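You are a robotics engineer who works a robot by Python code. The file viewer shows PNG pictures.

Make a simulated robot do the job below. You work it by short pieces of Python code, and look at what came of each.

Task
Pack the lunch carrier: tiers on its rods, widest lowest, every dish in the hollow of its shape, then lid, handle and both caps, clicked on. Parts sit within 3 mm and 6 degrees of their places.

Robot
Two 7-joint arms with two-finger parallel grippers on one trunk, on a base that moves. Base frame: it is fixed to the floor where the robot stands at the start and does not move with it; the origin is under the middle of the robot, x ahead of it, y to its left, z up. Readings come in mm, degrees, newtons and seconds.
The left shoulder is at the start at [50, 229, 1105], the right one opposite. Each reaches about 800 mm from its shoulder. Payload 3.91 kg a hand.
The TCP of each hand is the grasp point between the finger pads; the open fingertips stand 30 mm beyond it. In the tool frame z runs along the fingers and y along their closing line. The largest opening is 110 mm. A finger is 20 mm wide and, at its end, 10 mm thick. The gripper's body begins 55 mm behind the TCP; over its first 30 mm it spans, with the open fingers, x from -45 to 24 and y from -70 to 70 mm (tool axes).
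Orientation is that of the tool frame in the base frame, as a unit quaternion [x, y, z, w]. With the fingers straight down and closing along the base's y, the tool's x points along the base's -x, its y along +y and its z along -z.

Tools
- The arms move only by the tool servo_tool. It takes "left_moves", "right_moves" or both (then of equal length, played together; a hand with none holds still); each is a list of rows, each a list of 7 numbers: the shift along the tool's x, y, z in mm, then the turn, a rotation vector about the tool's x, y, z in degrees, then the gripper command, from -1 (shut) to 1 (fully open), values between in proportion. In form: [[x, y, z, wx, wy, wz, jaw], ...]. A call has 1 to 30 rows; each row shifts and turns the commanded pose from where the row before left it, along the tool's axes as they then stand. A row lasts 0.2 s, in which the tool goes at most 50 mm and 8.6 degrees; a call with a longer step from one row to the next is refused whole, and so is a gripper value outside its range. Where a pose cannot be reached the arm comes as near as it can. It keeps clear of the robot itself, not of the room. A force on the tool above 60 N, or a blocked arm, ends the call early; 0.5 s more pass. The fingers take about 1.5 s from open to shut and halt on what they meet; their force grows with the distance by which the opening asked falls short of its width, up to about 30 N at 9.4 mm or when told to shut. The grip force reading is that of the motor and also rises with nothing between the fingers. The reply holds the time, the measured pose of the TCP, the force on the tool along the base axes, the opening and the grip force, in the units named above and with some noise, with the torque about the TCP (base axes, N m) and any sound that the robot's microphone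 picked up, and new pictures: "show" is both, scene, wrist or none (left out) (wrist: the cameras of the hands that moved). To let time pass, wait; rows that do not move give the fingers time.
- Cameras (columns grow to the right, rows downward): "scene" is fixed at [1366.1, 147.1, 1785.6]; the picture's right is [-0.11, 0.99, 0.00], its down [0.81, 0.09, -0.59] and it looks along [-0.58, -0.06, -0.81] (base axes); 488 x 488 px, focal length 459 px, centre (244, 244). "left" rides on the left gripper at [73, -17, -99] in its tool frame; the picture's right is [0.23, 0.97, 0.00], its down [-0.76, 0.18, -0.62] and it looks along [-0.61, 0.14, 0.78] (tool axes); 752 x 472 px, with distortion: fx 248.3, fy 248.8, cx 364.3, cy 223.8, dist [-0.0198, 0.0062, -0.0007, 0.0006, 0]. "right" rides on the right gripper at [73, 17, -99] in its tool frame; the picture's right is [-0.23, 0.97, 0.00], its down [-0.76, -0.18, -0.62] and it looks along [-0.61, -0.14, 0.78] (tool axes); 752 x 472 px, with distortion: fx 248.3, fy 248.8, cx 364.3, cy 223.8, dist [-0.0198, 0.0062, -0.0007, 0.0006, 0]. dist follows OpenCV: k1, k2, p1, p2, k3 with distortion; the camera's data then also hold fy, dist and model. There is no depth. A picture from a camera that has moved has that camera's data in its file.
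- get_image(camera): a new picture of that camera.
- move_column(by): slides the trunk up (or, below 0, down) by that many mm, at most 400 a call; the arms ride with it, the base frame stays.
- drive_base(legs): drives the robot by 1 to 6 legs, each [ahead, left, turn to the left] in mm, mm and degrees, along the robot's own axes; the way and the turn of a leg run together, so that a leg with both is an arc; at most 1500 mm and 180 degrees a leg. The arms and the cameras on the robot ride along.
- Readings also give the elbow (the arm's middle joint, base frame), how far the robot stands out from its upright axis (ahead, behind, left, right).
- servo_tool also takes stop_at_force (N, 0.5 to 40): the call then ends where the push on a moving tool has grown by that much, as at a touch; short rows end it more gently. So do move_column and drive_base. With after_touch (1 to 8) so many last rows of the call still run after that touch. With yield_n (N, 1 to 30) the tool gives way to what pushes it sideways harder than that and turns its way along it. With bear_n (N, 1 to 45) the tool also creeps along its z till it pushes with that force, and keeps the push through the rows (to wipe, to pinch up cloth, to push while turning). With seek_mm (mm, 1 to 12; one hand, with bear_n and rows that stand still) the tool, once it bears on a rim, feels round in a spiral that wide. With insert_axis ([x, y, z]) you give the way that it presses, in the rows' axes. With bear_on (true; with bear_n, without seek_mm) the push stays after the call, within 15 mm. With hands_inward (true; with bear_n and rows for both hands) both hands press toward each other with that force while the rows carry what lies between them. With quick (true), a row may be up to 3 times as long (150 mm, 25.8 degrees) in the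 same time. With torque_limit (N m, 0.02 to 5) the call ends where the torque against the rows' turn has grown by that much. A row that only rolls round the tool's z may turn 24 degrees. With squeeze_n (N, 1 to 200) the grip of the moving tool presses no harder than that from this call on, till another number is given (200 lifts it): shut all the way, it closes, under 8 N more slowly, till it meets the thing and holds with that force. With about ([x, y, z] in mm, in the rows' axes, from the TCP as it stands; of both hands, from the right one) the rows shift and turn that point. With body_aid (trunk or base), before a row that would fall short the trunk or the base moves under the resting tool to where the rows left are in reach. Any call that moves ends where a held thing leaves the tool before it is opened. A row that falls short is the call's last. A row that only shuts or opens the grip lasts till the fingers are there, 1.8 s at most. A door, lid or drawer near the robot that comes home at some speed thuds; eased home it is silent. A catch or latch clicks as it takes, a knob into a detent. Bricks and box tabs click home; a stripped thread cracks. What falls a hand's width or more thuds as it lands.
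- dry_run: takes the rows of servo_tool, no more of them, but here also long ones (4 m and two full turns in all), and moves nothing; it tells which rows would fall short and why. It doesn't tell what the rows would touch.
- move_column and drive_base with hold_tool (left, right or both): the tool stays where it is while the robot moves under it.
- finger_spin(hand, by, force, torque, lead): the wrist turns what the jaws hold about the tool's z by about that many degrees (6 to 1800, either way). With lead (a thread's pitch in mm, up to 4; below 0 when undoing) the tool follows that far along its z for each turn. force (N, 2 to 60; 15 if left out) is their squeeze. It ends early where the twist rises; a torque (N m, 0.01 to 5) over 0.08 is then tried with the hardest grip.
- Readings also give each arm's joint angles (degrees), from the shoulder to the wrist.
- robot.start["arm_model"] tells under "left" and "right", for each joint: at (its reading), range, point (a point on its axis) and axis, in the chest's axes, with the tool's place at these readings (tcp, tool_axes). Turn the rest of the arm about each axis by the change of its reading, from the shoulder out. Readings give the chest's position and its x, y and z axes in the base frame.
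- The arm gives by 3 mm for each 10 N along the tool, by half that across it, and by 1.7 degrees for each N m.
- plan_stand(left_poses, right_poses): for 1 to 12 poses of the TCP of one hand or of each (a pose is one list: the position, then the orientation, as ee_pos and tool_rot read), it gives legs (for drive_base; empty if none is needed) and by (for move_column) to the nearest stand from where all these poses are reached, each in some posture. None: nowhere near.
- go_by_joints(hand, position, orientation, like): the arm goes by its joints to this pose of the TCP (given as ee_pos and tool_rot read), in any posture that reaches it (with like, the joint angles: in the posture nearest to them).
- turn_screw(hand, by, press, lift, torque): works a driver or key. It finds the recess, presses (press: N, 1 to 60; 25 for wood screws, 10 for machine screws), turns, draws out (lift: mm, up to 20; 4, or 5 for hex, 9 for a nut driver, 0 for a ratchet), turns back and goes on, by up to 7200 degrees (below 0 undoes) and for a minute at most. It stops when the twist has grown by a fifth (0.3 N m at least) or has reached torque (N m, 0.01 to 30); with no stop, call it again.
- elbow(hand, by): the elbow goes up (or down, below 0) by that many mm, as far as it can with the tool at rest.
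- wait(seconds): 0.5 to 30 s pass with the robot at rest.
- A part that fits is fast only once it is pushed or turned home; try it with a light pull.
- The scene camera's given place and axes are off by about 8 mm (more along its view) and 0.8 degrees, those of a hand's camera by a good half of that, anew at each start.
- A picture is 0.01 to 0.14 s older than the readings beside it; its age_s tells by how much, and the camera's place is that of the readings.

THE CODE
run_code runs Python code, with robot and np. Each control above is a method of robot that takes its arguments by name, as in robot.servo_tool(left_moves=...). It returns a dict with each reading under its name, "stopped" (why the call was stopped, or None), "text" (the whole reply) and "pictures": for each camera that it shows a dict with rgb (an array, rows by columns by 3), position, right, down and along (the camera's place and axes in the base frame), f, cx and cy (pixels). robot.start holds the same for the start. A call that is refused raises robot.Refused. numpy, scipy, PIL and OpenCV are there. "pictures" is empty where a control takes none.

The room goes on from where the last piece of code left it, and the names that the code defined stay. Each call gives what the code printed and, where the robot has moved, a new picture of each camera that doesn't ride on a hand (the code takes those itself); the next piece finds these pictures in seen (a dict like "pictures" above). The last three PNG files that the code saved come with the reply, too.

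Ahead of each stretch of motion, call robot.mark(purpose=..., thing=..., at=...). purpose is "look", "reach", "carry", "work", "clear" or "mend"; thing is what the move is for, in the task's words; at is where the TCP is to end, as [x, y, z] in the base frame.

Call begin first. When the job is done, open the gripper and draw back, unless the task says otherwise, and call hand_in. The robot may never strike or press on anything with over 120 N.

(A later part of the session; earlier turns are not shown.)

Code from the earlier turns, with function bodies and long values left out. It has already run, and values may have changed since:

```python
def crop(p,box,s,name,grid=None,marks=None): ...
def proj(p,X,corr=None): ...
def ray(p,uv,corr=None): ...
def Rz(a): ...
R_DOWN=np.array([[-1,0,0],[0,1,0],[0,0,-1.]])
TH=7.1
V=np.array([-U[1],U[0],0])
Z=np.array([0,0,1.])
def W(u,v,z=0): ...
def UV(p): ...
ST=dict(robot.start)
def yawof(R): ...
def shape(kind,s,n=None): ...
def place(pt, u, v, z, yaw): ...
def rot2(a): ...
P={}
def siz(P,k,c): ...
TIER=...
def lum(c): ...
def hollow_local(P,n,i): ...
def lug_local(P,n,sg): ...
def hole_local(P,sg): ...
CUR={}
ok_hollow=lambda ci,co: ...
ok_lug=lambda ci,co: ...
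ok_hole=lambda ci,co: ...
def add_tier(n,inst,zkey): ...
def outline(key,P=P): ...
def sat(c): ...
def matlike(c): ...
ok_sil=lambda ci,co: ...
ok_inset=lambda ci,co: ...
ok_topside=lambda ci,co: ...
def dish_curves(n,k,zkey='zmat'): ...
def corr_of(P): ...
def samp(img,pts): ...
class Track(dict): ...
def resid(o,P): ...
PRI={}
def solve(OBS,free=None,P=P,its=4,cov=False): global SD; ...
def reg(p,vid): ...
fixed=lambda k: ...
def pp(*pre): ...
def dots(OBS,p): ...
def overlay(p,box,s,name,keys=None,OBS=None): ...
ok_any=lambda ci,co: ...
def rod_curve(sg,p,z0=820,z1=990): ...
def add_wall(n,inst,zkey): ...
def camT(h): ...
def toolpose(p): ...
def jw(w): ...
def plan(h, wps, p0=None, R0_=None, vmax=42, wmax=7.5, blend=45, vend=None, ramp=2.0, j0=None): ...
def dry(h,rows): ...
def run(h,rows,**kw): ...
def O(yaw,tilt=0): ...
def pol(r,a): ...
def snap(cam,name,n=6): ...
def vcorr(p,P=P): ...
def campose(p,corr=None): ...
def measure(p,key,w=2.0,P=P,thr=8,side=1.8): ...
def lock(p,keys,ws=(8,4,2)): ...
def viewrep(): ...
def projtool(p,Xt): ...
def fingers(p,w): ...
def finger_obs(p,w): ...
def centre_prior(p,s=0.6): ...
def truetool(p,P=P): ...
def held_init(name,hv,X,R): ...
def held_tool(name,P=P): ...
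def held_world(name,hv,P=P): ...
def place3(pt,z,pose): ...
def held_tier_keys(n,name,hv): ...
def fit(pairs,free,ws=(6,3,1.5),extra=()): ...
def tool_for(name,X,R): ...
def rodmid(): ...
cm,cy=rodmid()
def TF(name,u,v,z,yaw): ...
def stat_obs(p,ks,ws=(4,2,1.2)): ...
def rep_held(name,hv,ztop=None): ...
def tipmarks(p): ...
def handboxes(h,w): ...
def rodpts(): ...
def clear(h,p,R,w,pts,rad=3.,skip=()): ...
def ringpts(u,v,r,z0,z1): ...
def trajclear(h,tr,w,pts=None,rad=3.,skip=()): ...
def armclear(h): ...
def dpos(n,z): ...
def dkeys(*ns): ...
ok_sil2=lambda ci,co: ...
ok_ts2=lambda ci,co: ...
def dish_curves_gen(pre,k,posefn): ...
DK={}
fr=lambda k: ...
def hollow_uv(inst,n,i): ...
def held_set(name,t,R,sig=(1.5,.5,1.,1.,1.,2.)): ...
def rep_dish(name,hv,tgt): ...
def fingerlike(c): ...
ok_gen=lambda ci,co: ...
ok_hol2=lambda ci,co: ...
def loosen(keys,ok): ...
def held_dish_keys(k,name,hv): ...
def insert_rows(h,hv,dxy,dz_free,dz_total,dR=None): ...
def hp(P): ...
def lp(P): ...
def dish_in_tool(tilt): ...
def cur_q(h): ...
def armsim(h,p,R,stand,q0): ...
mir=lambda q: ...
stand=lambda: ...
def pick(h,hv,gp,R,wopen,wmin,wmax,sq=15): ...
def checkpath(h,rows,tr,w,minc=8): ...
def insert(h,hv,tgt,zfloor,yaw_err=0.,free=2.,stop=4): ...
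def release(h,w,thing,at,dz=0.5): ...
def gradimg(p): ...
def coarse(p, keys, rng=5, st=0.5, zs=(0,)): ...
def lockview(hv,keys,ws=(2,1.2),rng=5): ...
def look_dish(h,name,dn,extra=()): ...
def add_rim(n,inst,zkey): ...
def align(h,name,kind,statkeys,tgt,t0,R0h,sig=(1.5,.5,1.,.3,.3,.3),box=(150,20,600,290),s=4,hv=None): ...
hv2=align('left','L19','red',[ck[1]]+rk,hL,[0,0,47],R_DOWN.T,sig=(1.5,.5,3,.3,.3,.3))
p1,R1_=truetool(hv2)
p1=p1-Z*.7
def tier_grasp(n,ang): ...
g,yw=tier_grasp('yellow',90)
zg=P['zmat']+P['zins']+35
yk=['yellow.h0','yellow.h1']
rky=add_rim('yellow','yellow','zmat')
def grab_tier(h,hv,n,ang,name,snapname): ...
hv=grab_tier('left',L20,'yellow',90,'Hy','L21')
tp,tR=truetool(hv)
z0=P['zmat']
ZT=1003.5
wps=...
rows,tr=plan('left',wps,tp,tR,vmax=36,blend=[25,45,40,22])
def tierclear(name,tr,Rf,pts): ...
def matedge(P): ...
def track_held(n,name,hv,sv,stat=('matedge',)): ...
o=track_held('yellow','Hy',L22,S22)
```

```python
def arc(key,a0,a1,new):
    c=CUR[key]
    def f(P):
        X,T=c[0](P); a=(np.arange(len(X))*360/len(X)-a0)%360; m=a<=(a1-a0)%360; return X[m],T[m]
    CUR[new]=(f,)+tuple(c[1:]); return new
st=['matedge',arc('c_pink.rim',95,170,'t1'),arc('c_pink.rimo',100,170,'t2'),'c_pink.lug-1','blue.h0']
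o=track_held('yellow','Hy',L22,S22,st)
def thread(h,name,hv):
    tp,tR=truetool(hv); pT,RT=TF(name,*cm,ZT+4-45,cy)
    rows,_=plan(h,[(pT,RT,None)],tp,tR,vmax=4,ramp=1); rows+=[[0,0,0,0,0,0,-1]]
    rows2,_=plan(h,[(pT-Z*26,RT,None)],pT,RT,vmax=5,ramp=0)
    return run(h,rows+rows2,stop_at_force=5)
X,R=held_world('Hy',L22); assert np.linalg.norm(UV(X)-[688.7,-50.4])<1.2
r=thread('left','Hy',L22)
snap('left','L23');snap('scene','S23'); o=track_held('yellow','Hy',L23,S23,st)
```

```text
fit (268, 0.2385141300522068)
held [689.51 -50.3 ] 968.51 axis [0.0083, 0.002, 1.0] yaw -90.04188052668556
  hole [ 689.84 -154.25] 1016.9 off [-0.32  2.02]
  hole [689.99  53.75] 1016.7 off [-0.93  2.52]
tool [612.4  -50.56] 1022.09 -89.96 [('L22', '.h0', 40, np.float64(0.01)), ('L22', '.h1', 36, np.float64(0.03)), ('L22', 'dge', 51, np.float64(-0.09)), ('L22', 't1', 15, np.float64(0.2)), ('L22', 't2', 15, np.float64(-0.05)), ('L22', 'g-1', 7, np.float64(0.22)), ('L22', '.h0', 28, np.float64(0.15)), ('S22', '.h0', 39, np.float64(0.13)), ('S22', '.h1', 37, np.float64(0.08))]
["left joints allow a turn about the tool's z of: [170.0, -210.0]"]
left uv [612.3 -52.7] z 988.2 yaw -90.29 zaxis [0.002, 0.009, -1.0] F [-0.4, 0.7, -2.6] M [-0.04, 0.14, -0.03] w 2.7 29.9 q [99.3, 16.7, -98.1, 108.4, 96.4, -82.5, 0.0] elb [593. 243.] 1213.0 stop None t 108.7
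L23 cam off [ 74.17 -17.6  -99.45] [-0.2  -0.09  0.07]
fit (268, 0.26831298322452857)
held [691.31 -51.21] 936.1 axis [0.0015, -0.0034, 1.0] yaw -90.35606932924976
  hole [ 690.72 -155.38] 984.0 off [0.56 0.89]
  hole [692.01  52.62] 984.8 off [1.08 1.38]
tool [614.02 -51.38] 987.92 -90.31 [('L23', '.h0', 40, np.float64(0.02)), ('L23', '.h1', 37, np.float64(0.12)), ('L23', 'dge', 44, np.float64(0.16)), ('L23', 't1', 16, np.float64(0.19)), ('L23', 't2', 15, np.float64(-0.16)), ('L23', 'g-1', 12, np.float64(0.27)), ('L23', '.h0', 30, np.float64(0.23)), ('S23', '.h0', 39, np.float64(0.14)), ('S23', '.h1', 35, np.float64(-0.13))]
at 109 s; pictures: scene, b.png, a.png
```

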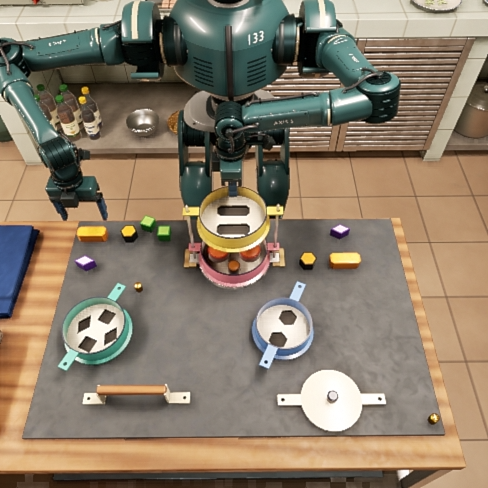

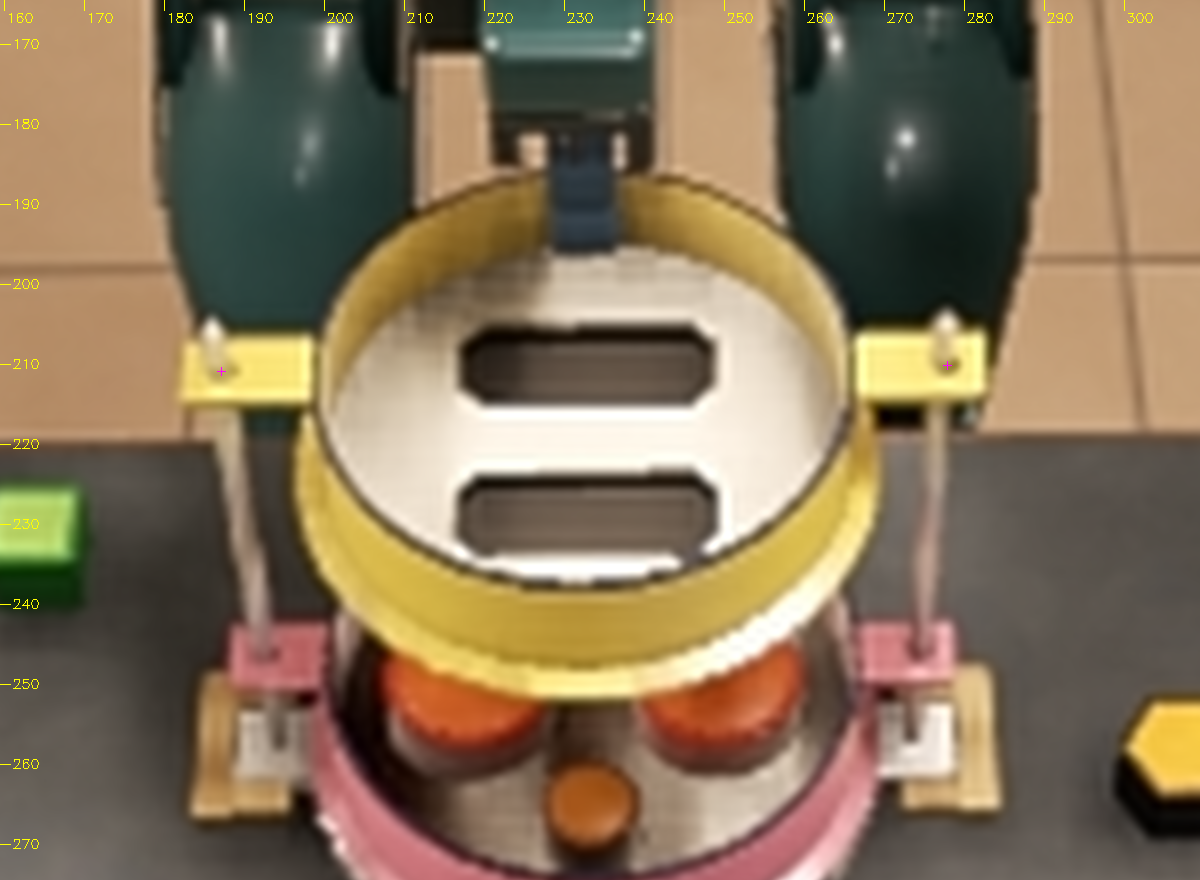

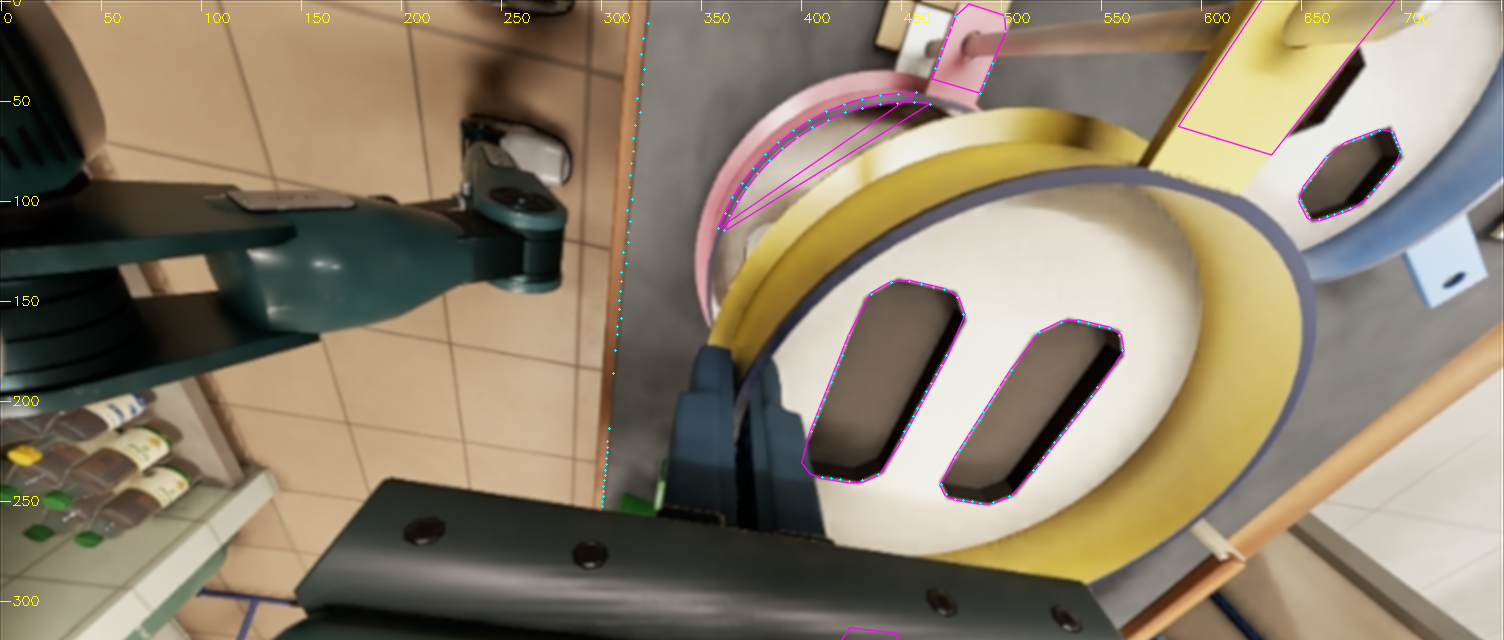

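```python
def slide(h,name,hv,zseat):
    tp,tR=truetool(hv); pT,RT=TF(name,*cm,zseat+11,cy)
    rows,_=plan(h,[(pT,RT,None)],tp,tR,vmax=16,ramp=2); r=run(h,rows)
    if not r['stopped'] and np.linalg.norm(ST[h+'_ft_force'][:2])<6:
        rows,_=plan(h,[(pT-Z*19,RT,None)],pT,RT,vmax=4,ramp=0); r=run(h,rows,stop_at_force=5)
slide('left','Hy',L23,P['c_pink.z']+48.6)
snap('left','L24');snap('scene','S24'); o=track_held('yellow','Hy',L24,S24,['matedge','c_pink.lug-1'])
crop(S24,(160,190,310,300),8,'b.png',10)
```

```text
["left joints allow a turn about the tool's z of: [170.0, -170.0]"]
left uv [610.  -55.4] z 905.3 yaw -90.29 zaxis [0.002, 0.009, -1.0] F [-0.1, -0.8, -1.7] M [0.0, 0.19, -0.01] w 2.7 30.1 q [91.5, 14.9, -105.3, 106.6, 86.6, -75.7, 1.4] elb [599. 237.] 1173.9 stop None t 110.6
["left joints allow a turn about the tool's z of: [170.0, -170.0]", "stopped in row 5 (left hand): the force on the tool changed by as much as was asked; the commanded pose now lies on the row's line, as far along as the tool got"]
left uv [610.6 -54.6] z 891.7 yaw -90.29 zaxis [0.004, 0.007, -1.0] F [0.2, 0.8, -2.0] M [0.03, 0.16, 0.04] w 2.7 29.4 q [89.9, 14.6, -106.3, 105.9, 84.9, -74.7, 1.5] elb [599. 232.] 1164.1 stop stopped in row 5 (left hand): the force on the tool changed by as much as was asked; the commanded pose now lies on the row's line, as far along as the tool got t 112.3
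L24 cam off [ 73.16 -18.68 -99.09] [-0.14 -0.01 -0.12]
fit (183, 0.07685955882351121)
held [689.09 -53.44] 838.4 axis [-0.0049, 0.0015, 1.0] yaw -90.25392297397683
  hole [ 688.41 -157.33] 886.9 off [-1.75 -1.07]
  hole [689.33  50.66] 886.5 off [-1.6  -0.57]
tool [611.22 -53.4 ] 891.14 -90.21 [('L24', '.h0', 40, np.float64(0.01)), ('L24', '.h1', 38, np.float64(0.01)), ('L24', 'dge', 28, np.float64(0.01)), ('S24', '.h0', 40, np.float64(-0.02)), ('S24', '.h1', 37, np.float64(-0.03))]
at 112 s; pictures: scene, a.png, b.png
```

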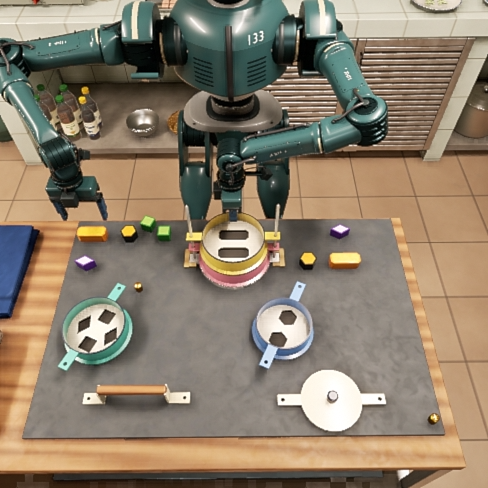

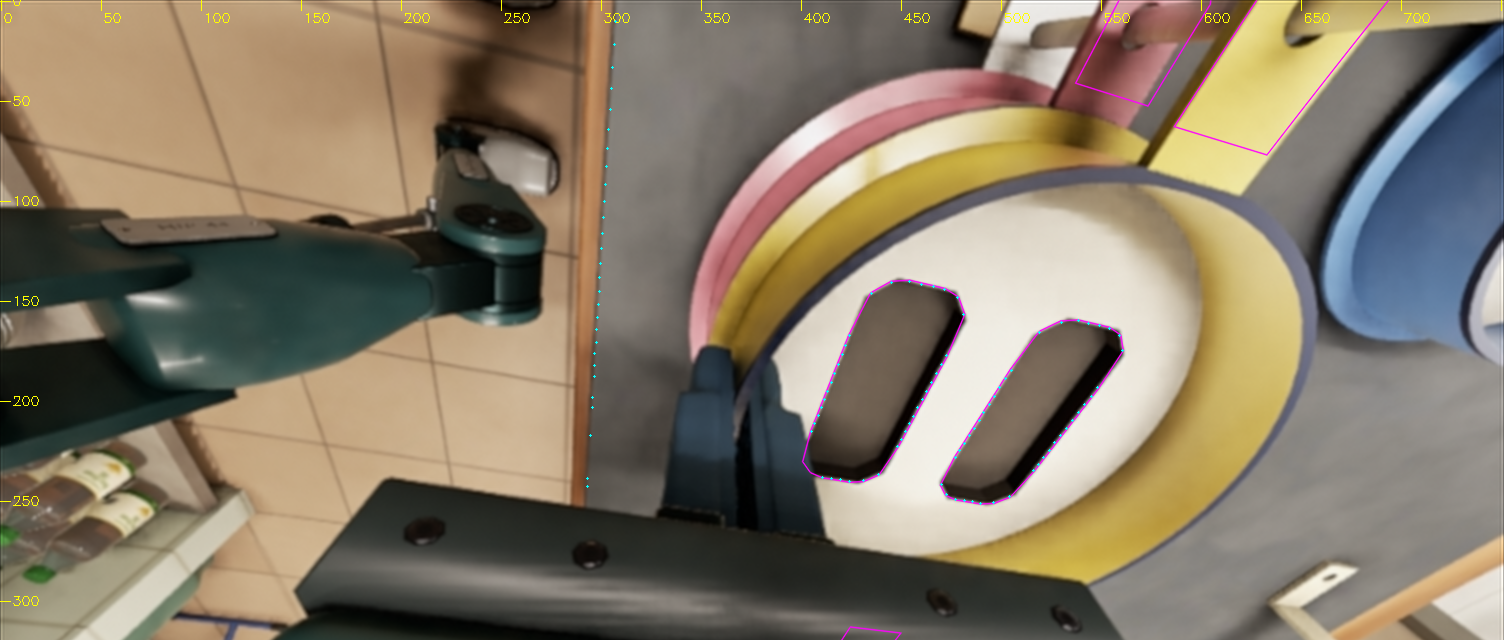

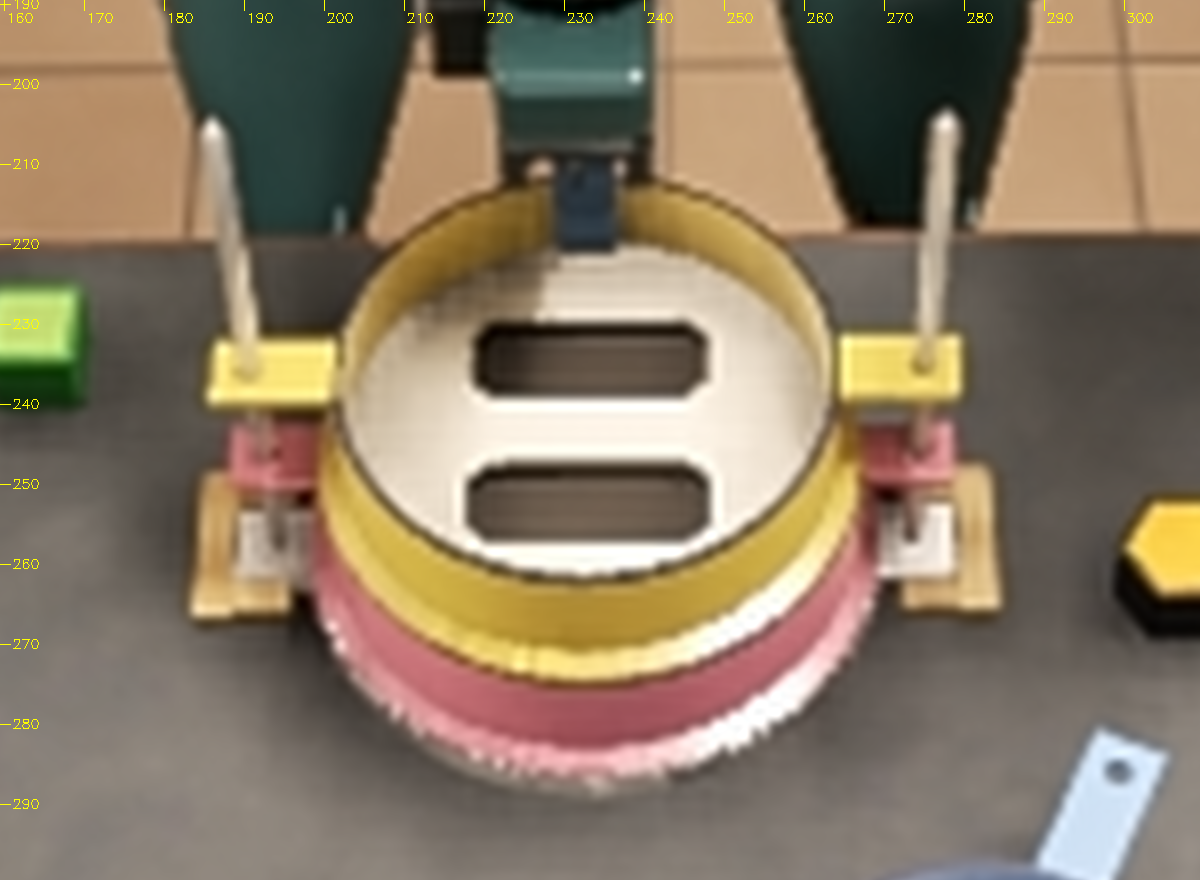

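```python
def settle_tier(n,name,hv,z=None):
    X,R=held_world(name,hv); c='c_'+n; P[c+'.u'],P[c+'.v']=UV(X); P[c+'.z']=X[2]-0.3 if z is None else z; P[c+'.yaw']=np.degrees(np.arctan2(R[1,0],R[0,0]))-TH
    add_tier(n,c,c+'.z'); hk=[f'{c}.h{i}' for i in range(len(TIER[n][1]))]; loosen(hk,ok_hol2); return hk,add_rim(n,c,c+'.z')
cky,rky=settle_tier('yellow','Hy',L24)
p1,R1_=truetool(L24); p1=p1-Z*.6
release('left',20,'second widest (yellow) tier',p1+Z*55,0.6)
gp=dpos('barL',P['zmat']+43); Rb_=O(P['barL.yaw']-90)
rows,tr=plan('left',[(p1+Z*52,None,20,25),(W(596,60,945),O(-55),92),(W(620,200,925),O(-20),92),(gp+Z*62+W(-8,0),Rb_,92),(gp+Z*44,None,92,22)],p1,R1_,vmax=44,blend=[22,45,45,12])
checkpath('left',rows,tr,92)
robot.mark(purpose='reach',thing='left long (orange) dish',at=gp.tolist())
r=run('left',rows)
P['bar.s0']=75.8;P['bar.s1']=31.7;P['bar.H']=28.4
hv,o=look_dish('left','L25','barL')
o=fit([(hv,DK['barL'])],lambda k:k.startswith(('L25.d','bar.s','barL.yaw')),(2,1.2)); pp('bar.','barL'); tp,tR=truetool(hv);print(UV(tp),tp[2],yawof(tR))
overlay(hv,(200,40,550,280),5,'a.png',DK['barL'],o)
snap('scene','S25'); PRI['c_yellow.z']=(839.3,0.7); o=fit([(S25,cky)],lambda k:k.startswith('c_yellow.'),(2,1.2)); pp('c_yellow')
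```

```text
["left joints allow a turn about the tool's z of: [170.0, -170.0]"]
left uv [610.8 -54.2] z 890.9 yaw -90.29 zaxis [0.004, 0.007, -1.0] F [-0.6, 1.1, 0.4] M [0.0, 0.01, -0.02] w 19.6 0.0 q [89.8, 14.6, -106.4, 105.8, 84.8, -74.7, 1.4] elb [599. 232.] 1164.1 stop None t 113.0
17 every row is in reach (18.3, 'body', [601.0, 20.0], 944)
arm clr [208, 99] [  90.   54. -109.   97.   88.  -71.   43.]
["left joints allow a turn about the tool's z of: [210.0, -130.0]"]
left uv [710.8 230.9] z 875.0 yaw 0.24 zaxis [-0.004, -0.006, -1.0] F [-0.1, -0.1, -0.5] M [-0.03, 0.0, -0.03] w 92.1 0.0 q [90.0, 53.9, -109.1, 97.0, 88.1, -71.0, 43.3] elb [490. 413.] 1162.7 stop None t 116.8
L25 cam off [ 74.82 -17.61 -99.07] [ 0.08  0.08 -0.1 ]
fit (40, 0.12005852901729998)
coarse [-0.5  0.   1. ] tool [710.5  230.75] 874.92 0.34 sd [np.float64(0.18), np.float64(0.18), np.float64(0.3)]
fit (41, 0.08943131956770599)
{'bar.s0': 75.84, 'bar.h0': 77.39, 'bar.s1': 31.82, 'bar.h1': 33.5, 'bar.s2': 6.9, 'bar.h2': 7.47, 'bar.H': 28.4, 'barL.u': 710.88, 'barL.v': 231.79, 'barL.yaw': 90.17, 'bar.in': 0.8}
[710.35 230.73] 875.2564513159078 0.3392696079862958
fit (80, 0.1333777064801201)
{'c_yellow.u': 689.89, 'c_yellow.v': -53.35, 'c_yellow.z': 839.23, 'c_yellow.yaw': -90.39}
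at 117 s; pictures: scene, a.png
```

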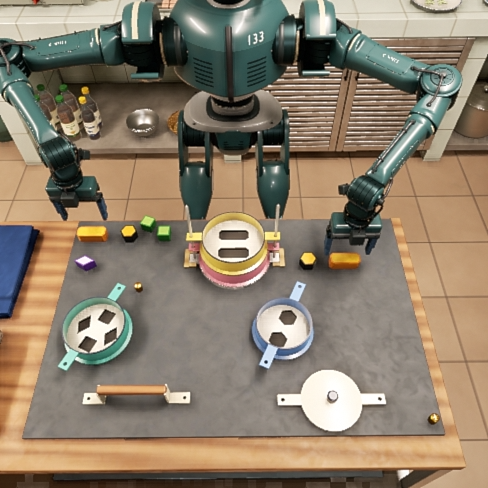

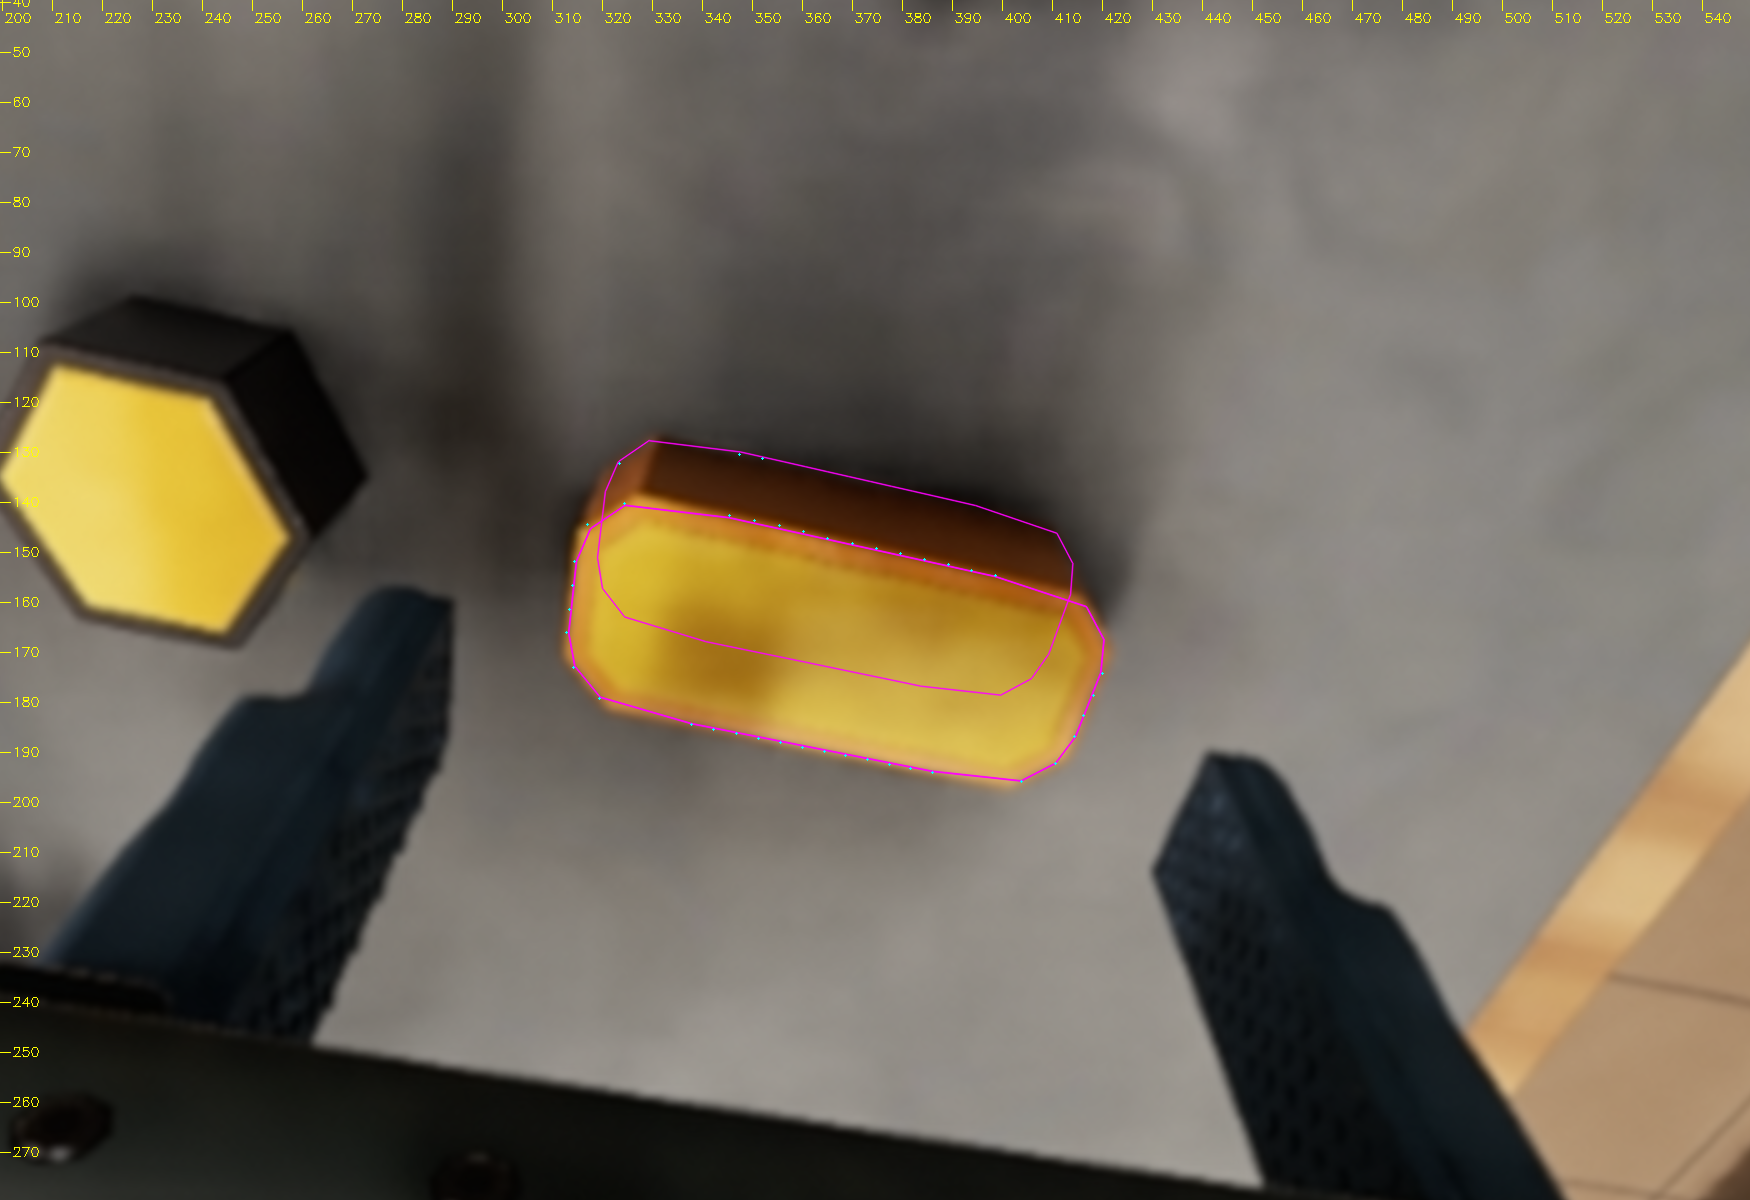

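```python
hs=[hollow_uv('c_yellow','yellow',i) for i in range(2)]; print(hs)
zf=P['c_yellow.z']+6.5; hFar,hNear=hs[0],hs[1]; yy=P['c_yellow.yaw']+90
Rb_=O(P['barL.yaw']-90); seat=W(*hFar,zf+43)
pick('left',L25,gp,Rb_,88,72,78)
wps=[(gp+Z*62+W(-6,0),None,None,28),(W(604,150,945),O(yy)),(W(602,-50,950),None),(W(*hFar,948),None,None,30),(seat+Z*16,None,None,18)]
rows,tr=plan('left',wps,gp,Rb_,vmax=40,blend=[25,45,40,14]); checkpath('left',rows,tr,76)
robot.mark(purpose='carry',thing='left long (orange) dish',at=seat.tolist())
r=run('left',rows); print(armclear('left'))
RB=R_DOWN.T@Rz(90)
hv=align('left','L26','bar',cky+rky,hFar,[0,0,43],RB,sig=(1.5,.5,3,.3,.5,1.5))
```

```text
[array([718.03, -53.52]), array([661.95, -53.19])]
pick clr (110.9, 'body', [710.0, 231.0], 872)
["left joints allow a turn about the tool's z of: [210.0, -130.0]"]
left uv [712.5 230.7] z 832.9 yaw 0.24 zaxis [0.004, 0.002, -1.0] F [-0.2, 0.5, -0.1] M [-0.02, 0.0, -0.01] w 75.7 13.8 q [85.0, 51.8, -110.0, 93.7, 84.7, -66.3, 43.6] elb [498. 405.] 1144.2 stop None t 119.0
19 every row is in reach (34.0, 'body', [718.0, -54.0], 938)
arm clr [188, 75] [  89.   11. -102.   82.   90.  -78.   70.]
["left joints allow a turn about the tool's z of: [240.0, -100.0]"]
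left uv [718.6 -52.4] z 904.7 yaw -0.22 zaxis [0.008, 0.002, -1.0] F [-0.6, -0.9, -1.4] M [-0.03, 0.02, 0.01] w 75.7 14.1 q [88.3, 11.5, -102.3, 82.4, 89.6, -77.2, 70.6] elb [599. 216.] 1161.8 stop None t 123.2
[189, 74]
L26 cam off [ 75.56 -19.04 -97.74] [0.02 0.06 0.04]
fit (146, 0.18115197312591158)
coarse [0. 0. 0.] tool [718.13 -53.01] 904.33 -0.29 sd [np.float64(0.13), np.float64(0.13), np.float64(0.05)]
fit (46, 0.13296754402567784)
in hand [ 0.99  0.11 43.99] [0.08, -0.33, 0.26] dish [717.42 -52.84] 860.33 axis [-0.012, -0.001, 1.0] yaw 89.45 off [-0.61  0.68] tool [718.13 -53.01] 904.33
at 123 s; pictures: scene, a.png
```

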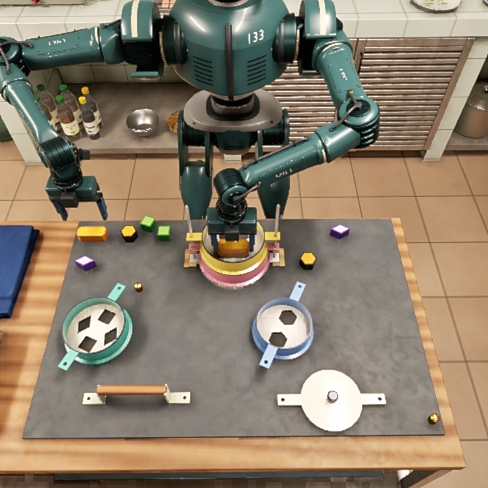

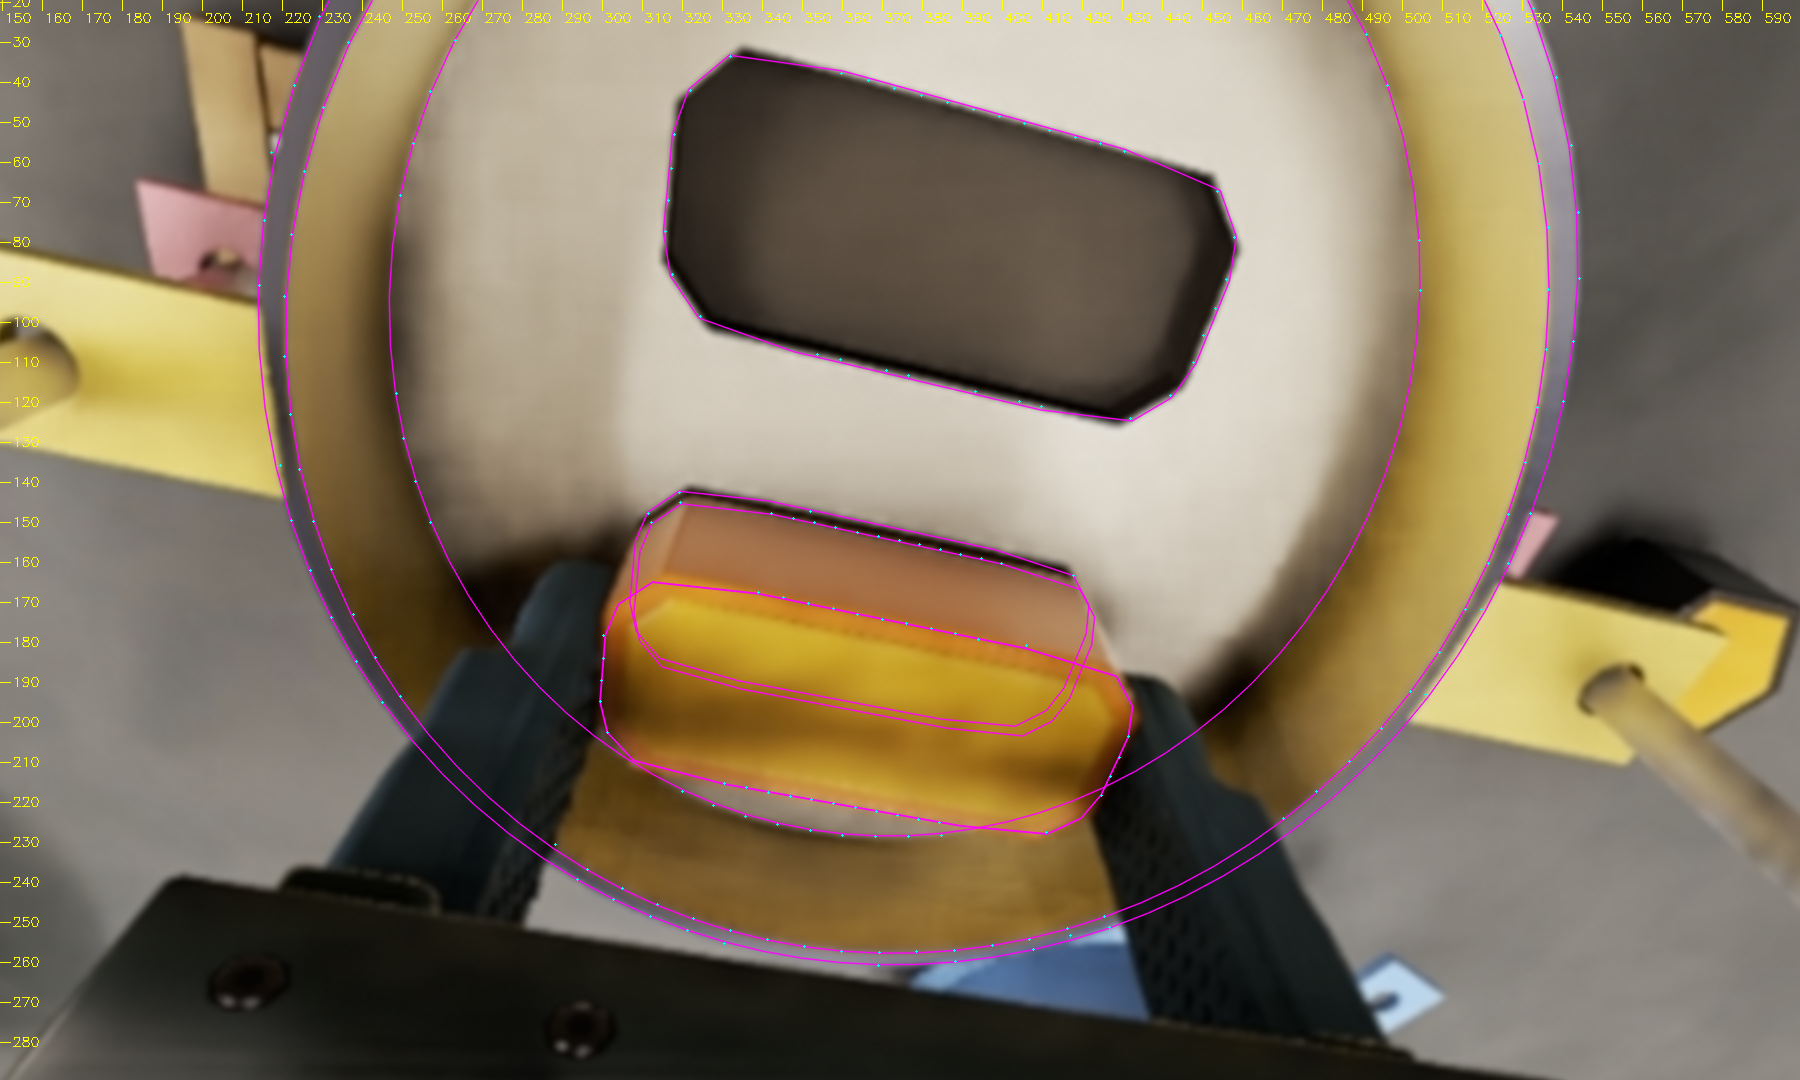

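```python
left=insert('left',hv,hFar,zf,free=1.5)
hv2=align('left','L27','bar',cky[1:]+rky,hFar,[1,0,44],RB,sig=(1.5,.5,3,.3,.5,1.5),s=3)
```

```text
corr [ 0.73 -0.68] down 16.102613803252666
["left joints allow a turn about the tool's z of: [240.0, -100.0]", "stopped in row 7 (left hand): the force on the tool changed by as much as was asked; the commanded pose now lies on the row's line, as far along as the tool got"]
left uv [717.3 -55.4] z 891.5 yaw -0.22 zaxis [0.008, 0.002, -1.0] F [0.3, -0.7, -0.2] M [-0.04, 0.0, 0.01] w 75.7 14.3 q [86.8, 11.0, -102.8, 81.4, 88.5, -76.3, 70.3] elb [600. 214.] 1152.7 stop stopped in row 7 (left hand): the force on the tool changed by as much as was asked; the commanded pose now lies on the row's line, as far along as the tool got t 125.4
went 13.2 left to floor 1.4
L27 cam off [ 74.   -14.5  -98.23] [-0.05  0.1   0.13]
fit (130, 0.2186289099703687)
coarse [-1.5 -1.   0. ] tool [718.7  -53.98] 891.22 -0.36 sd [np.float64(0.12), np.float64(0.12), np.float64(0.04)]
fit (35, 0.15233147479427533)
in hand [ 0.85  0.13 43.98] [-0.01, -0.48, 0.32] dish [718.13 -53.75] 847.24 axis [-0.014, -0.004, 1.0] yaw 89.32 off [ 0.1  -0.23] tool [718.7  -53.98] 891.22
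at 125 s; pictures: scene, a.png
```

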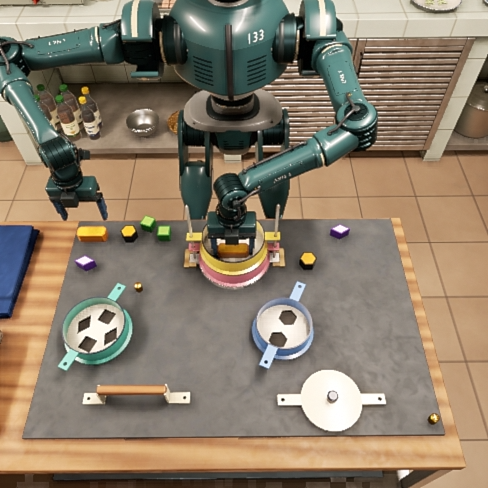

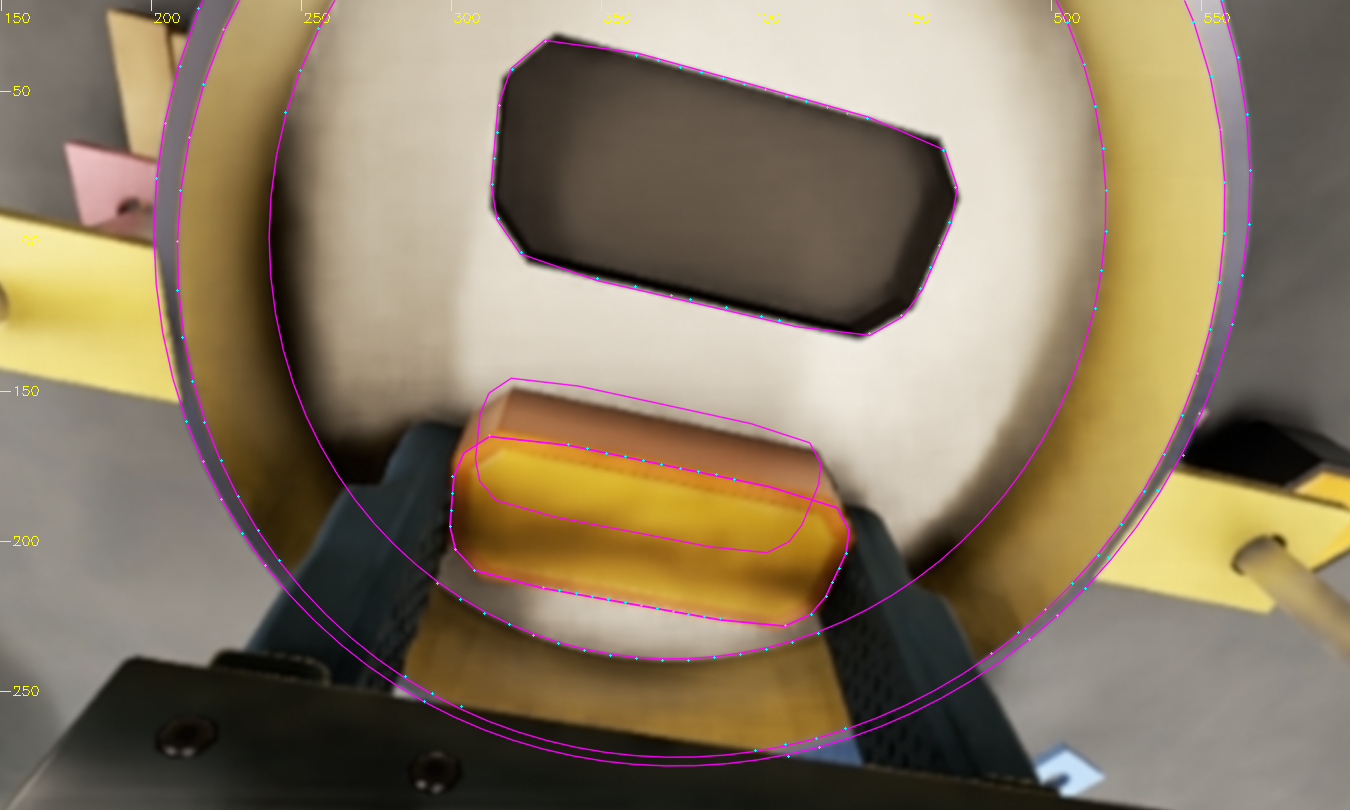

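```python
def onx(p,uv,x=10):
    tp,tR=toolpose(p); t,d=ray(p,np.array(uv,float),corr_of(P)); t=tR.T@(t-tp); d=tR.T@d; return t+d*(x-t[0])/d[0]
for nm,uv in [('tip inner',(391.3,161)),('tip outer',(408,160)),('step in',(416,182.5)),('step out',(426.5,183.3)),('kink',(434,206)),('top',(452,249))]: print(nm,onx(R2,uv)-[0,17.7,0])
o=fit([(L14,DK['diaL']),(R7,DK['diaR'])],lambda k:k.startswith(('dia.','diaL.')),(3,2,1.2)); pp('dia')
overlay(L14,(470,20,600,115),8,'a.png',DK['diaL'],o)
gk=[f'green.h{i}' for i in range(4)]; loosen(gk,ok_hol2); rkg=add_rim('green','green','zmat'); lockview(R10,gk)
o=fit([(R10,gk+rkg),(R2,gk+rkg)],lambda k:k in('green.Ri',),(3,1.5)); pp('green.R','dia.h','cube.')
```

```text
tip inner [10.    1.29 29.31]
tip outer [10.    9.98 26.38]
step in [10.   10.25  2.42]
step out [10.   14.52  0.04]
kink [ 10.   14.  -17.4]
top [ 10.    14.42 -41.21]
fit (93, 0.16387398257956765)
{'dia.s0': 49.6, 'dia.h0': 55.38, 'dia.s1': 30.53, 'dia.h1': 33.94, 'dia.H': 28.99, 'diaR.u': 708.93, 'diaR.v': -436.98, 'diaR.yaw': 91.2, 'diaL.u': 615.42, 'diaL.v': 232.17, 'diaL.yaw': 90.09, 'dia.in': 0.79}
fit (86, 0.10808130060256098)
coarse [ 3. -4. -1.] tool [ 866.3  -122.46] 1060.2 -17.05 sd [np.float64(0.46), np.float64(0.43), np.float64(0.59)]
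fit (362, 0.18541997373009714)
{'cube.s0': 31.57, 'cube.h0': 33.53, 'cube.H': 27.97, 'dia.h0': 55.38, 'dia.h1': 33.94, 'green.R': 70, 'cube.in': 0.81, 'green.Ri': 68.73, 'green.Rf': 79.0}
at 125 s; pictures: a.png
```

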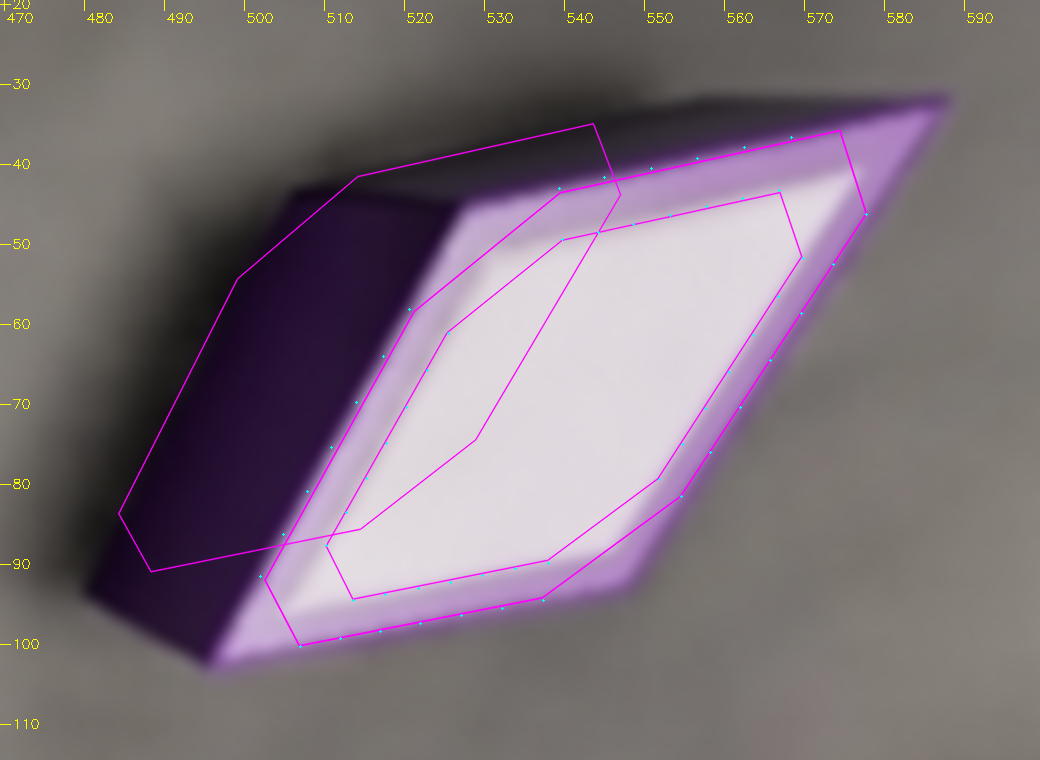

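```python
def handboxes(h,w):
    sg=1 if h=='right' else -1; cy=17*sg; hw=max(66,w/2+15)
    return {'body':((-26,-hw,-135),(26,hw,-55)),'back':((-46,-20,-125),(-20,20,-55)),'wrist':((-34,-34,-230),(34,34,-120)),
      'cam':((56,cy-17,-126),(92,cy+17,-80)),'brk':((26,min(0,cy)-10,-145),(62,max(0,cy)+10,-105)),
      'f+':((-10,w/2,-55),(10,w/2+14.5,2.5)),'f-':((-10,-w/2-14.5,-55),(10,-w/2,2.5)),'t+':((-10,w/2,2.5),(10,w/2+10,30)),'t-':((-10,-w/2-10,2.5),(10,-w/2,30))}
p1,R1_=truetool(hv2); p1=p1-Z*.7
park=dpos('diaL',876); PD=-58.5
release('left',83,'left long (orange) dish',park,0.7)
rows,tr=plan('left',[(p1+Z*52,None,83,25),(W(602,-45,946),None,83),(W(596,150,935),O(-35),44),(park+Z*22+W(-3,-12),O(PD),44),(park,None,44,22)],p1,R1_,vmax=44,blend=[22,40,45,12])
checkpath('left',rows,tr,83); r=run('left',rows)
gp=dpos('barR',P['zmat']+43); Rb_=O(P['barR.yaw']-90)
hv,o=look_dish('right','R28','barR',DK['diaR']); overlay(hv,(200,40,550,280),4,'b.png',DK['barR']+DK['diaR'],o)
```

```text
["left joints allow a turn about the tool's z of: [240.0, -100.0]"]
left uv [718.2 -55.4] z 889.8 yaw -0.22 zaxis [0.008, 0.002, -1.0] F [0.0, -0.1, -0.1] M [0.0, -0.03, 0.01] w 83.5 0.1 q [86.7, 11.0, -102.8, 81.3, 88.4, -76.2, 70.3] elb [600. 214.] 1152.7 stop None t 126.1
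16 every row is in reach (32.1, 'body', [676.0, -51.0], 944)
arm clr [184, 68] [  91.   66. -113.  119.   79.  -71.   -4.]
["left joints allow a turn about the tool's z of: [160.0, -170.0]"]
left uv [615.6 233.4] z 874.3 yaw -58.8 zaxis [0.002, 0.004, -1.0] F [-0.2, 0.4, 0.5] M [-0.02, 0.0, 0.01] w 44.6 0.1 q [90.4, 66.4, -112.3, 119.0, 78.9, -70.9, -4.6] elb [435. 449.] 1170.4 stop None t 129.9
R28 cam off [ 72.53  17.46 -97.88] [-0.02 -0.13 -0.08]
fit (119, 0.15802839882899433)
coarse [-0.5 -1.5 -1. ] tool [ 611.79 -436.18] 904.98 -0.21 sd [np.float64(0.19), np.float64(0.19), np.float64(0.16)]
at 130 s; pictures: scene, b.png
```

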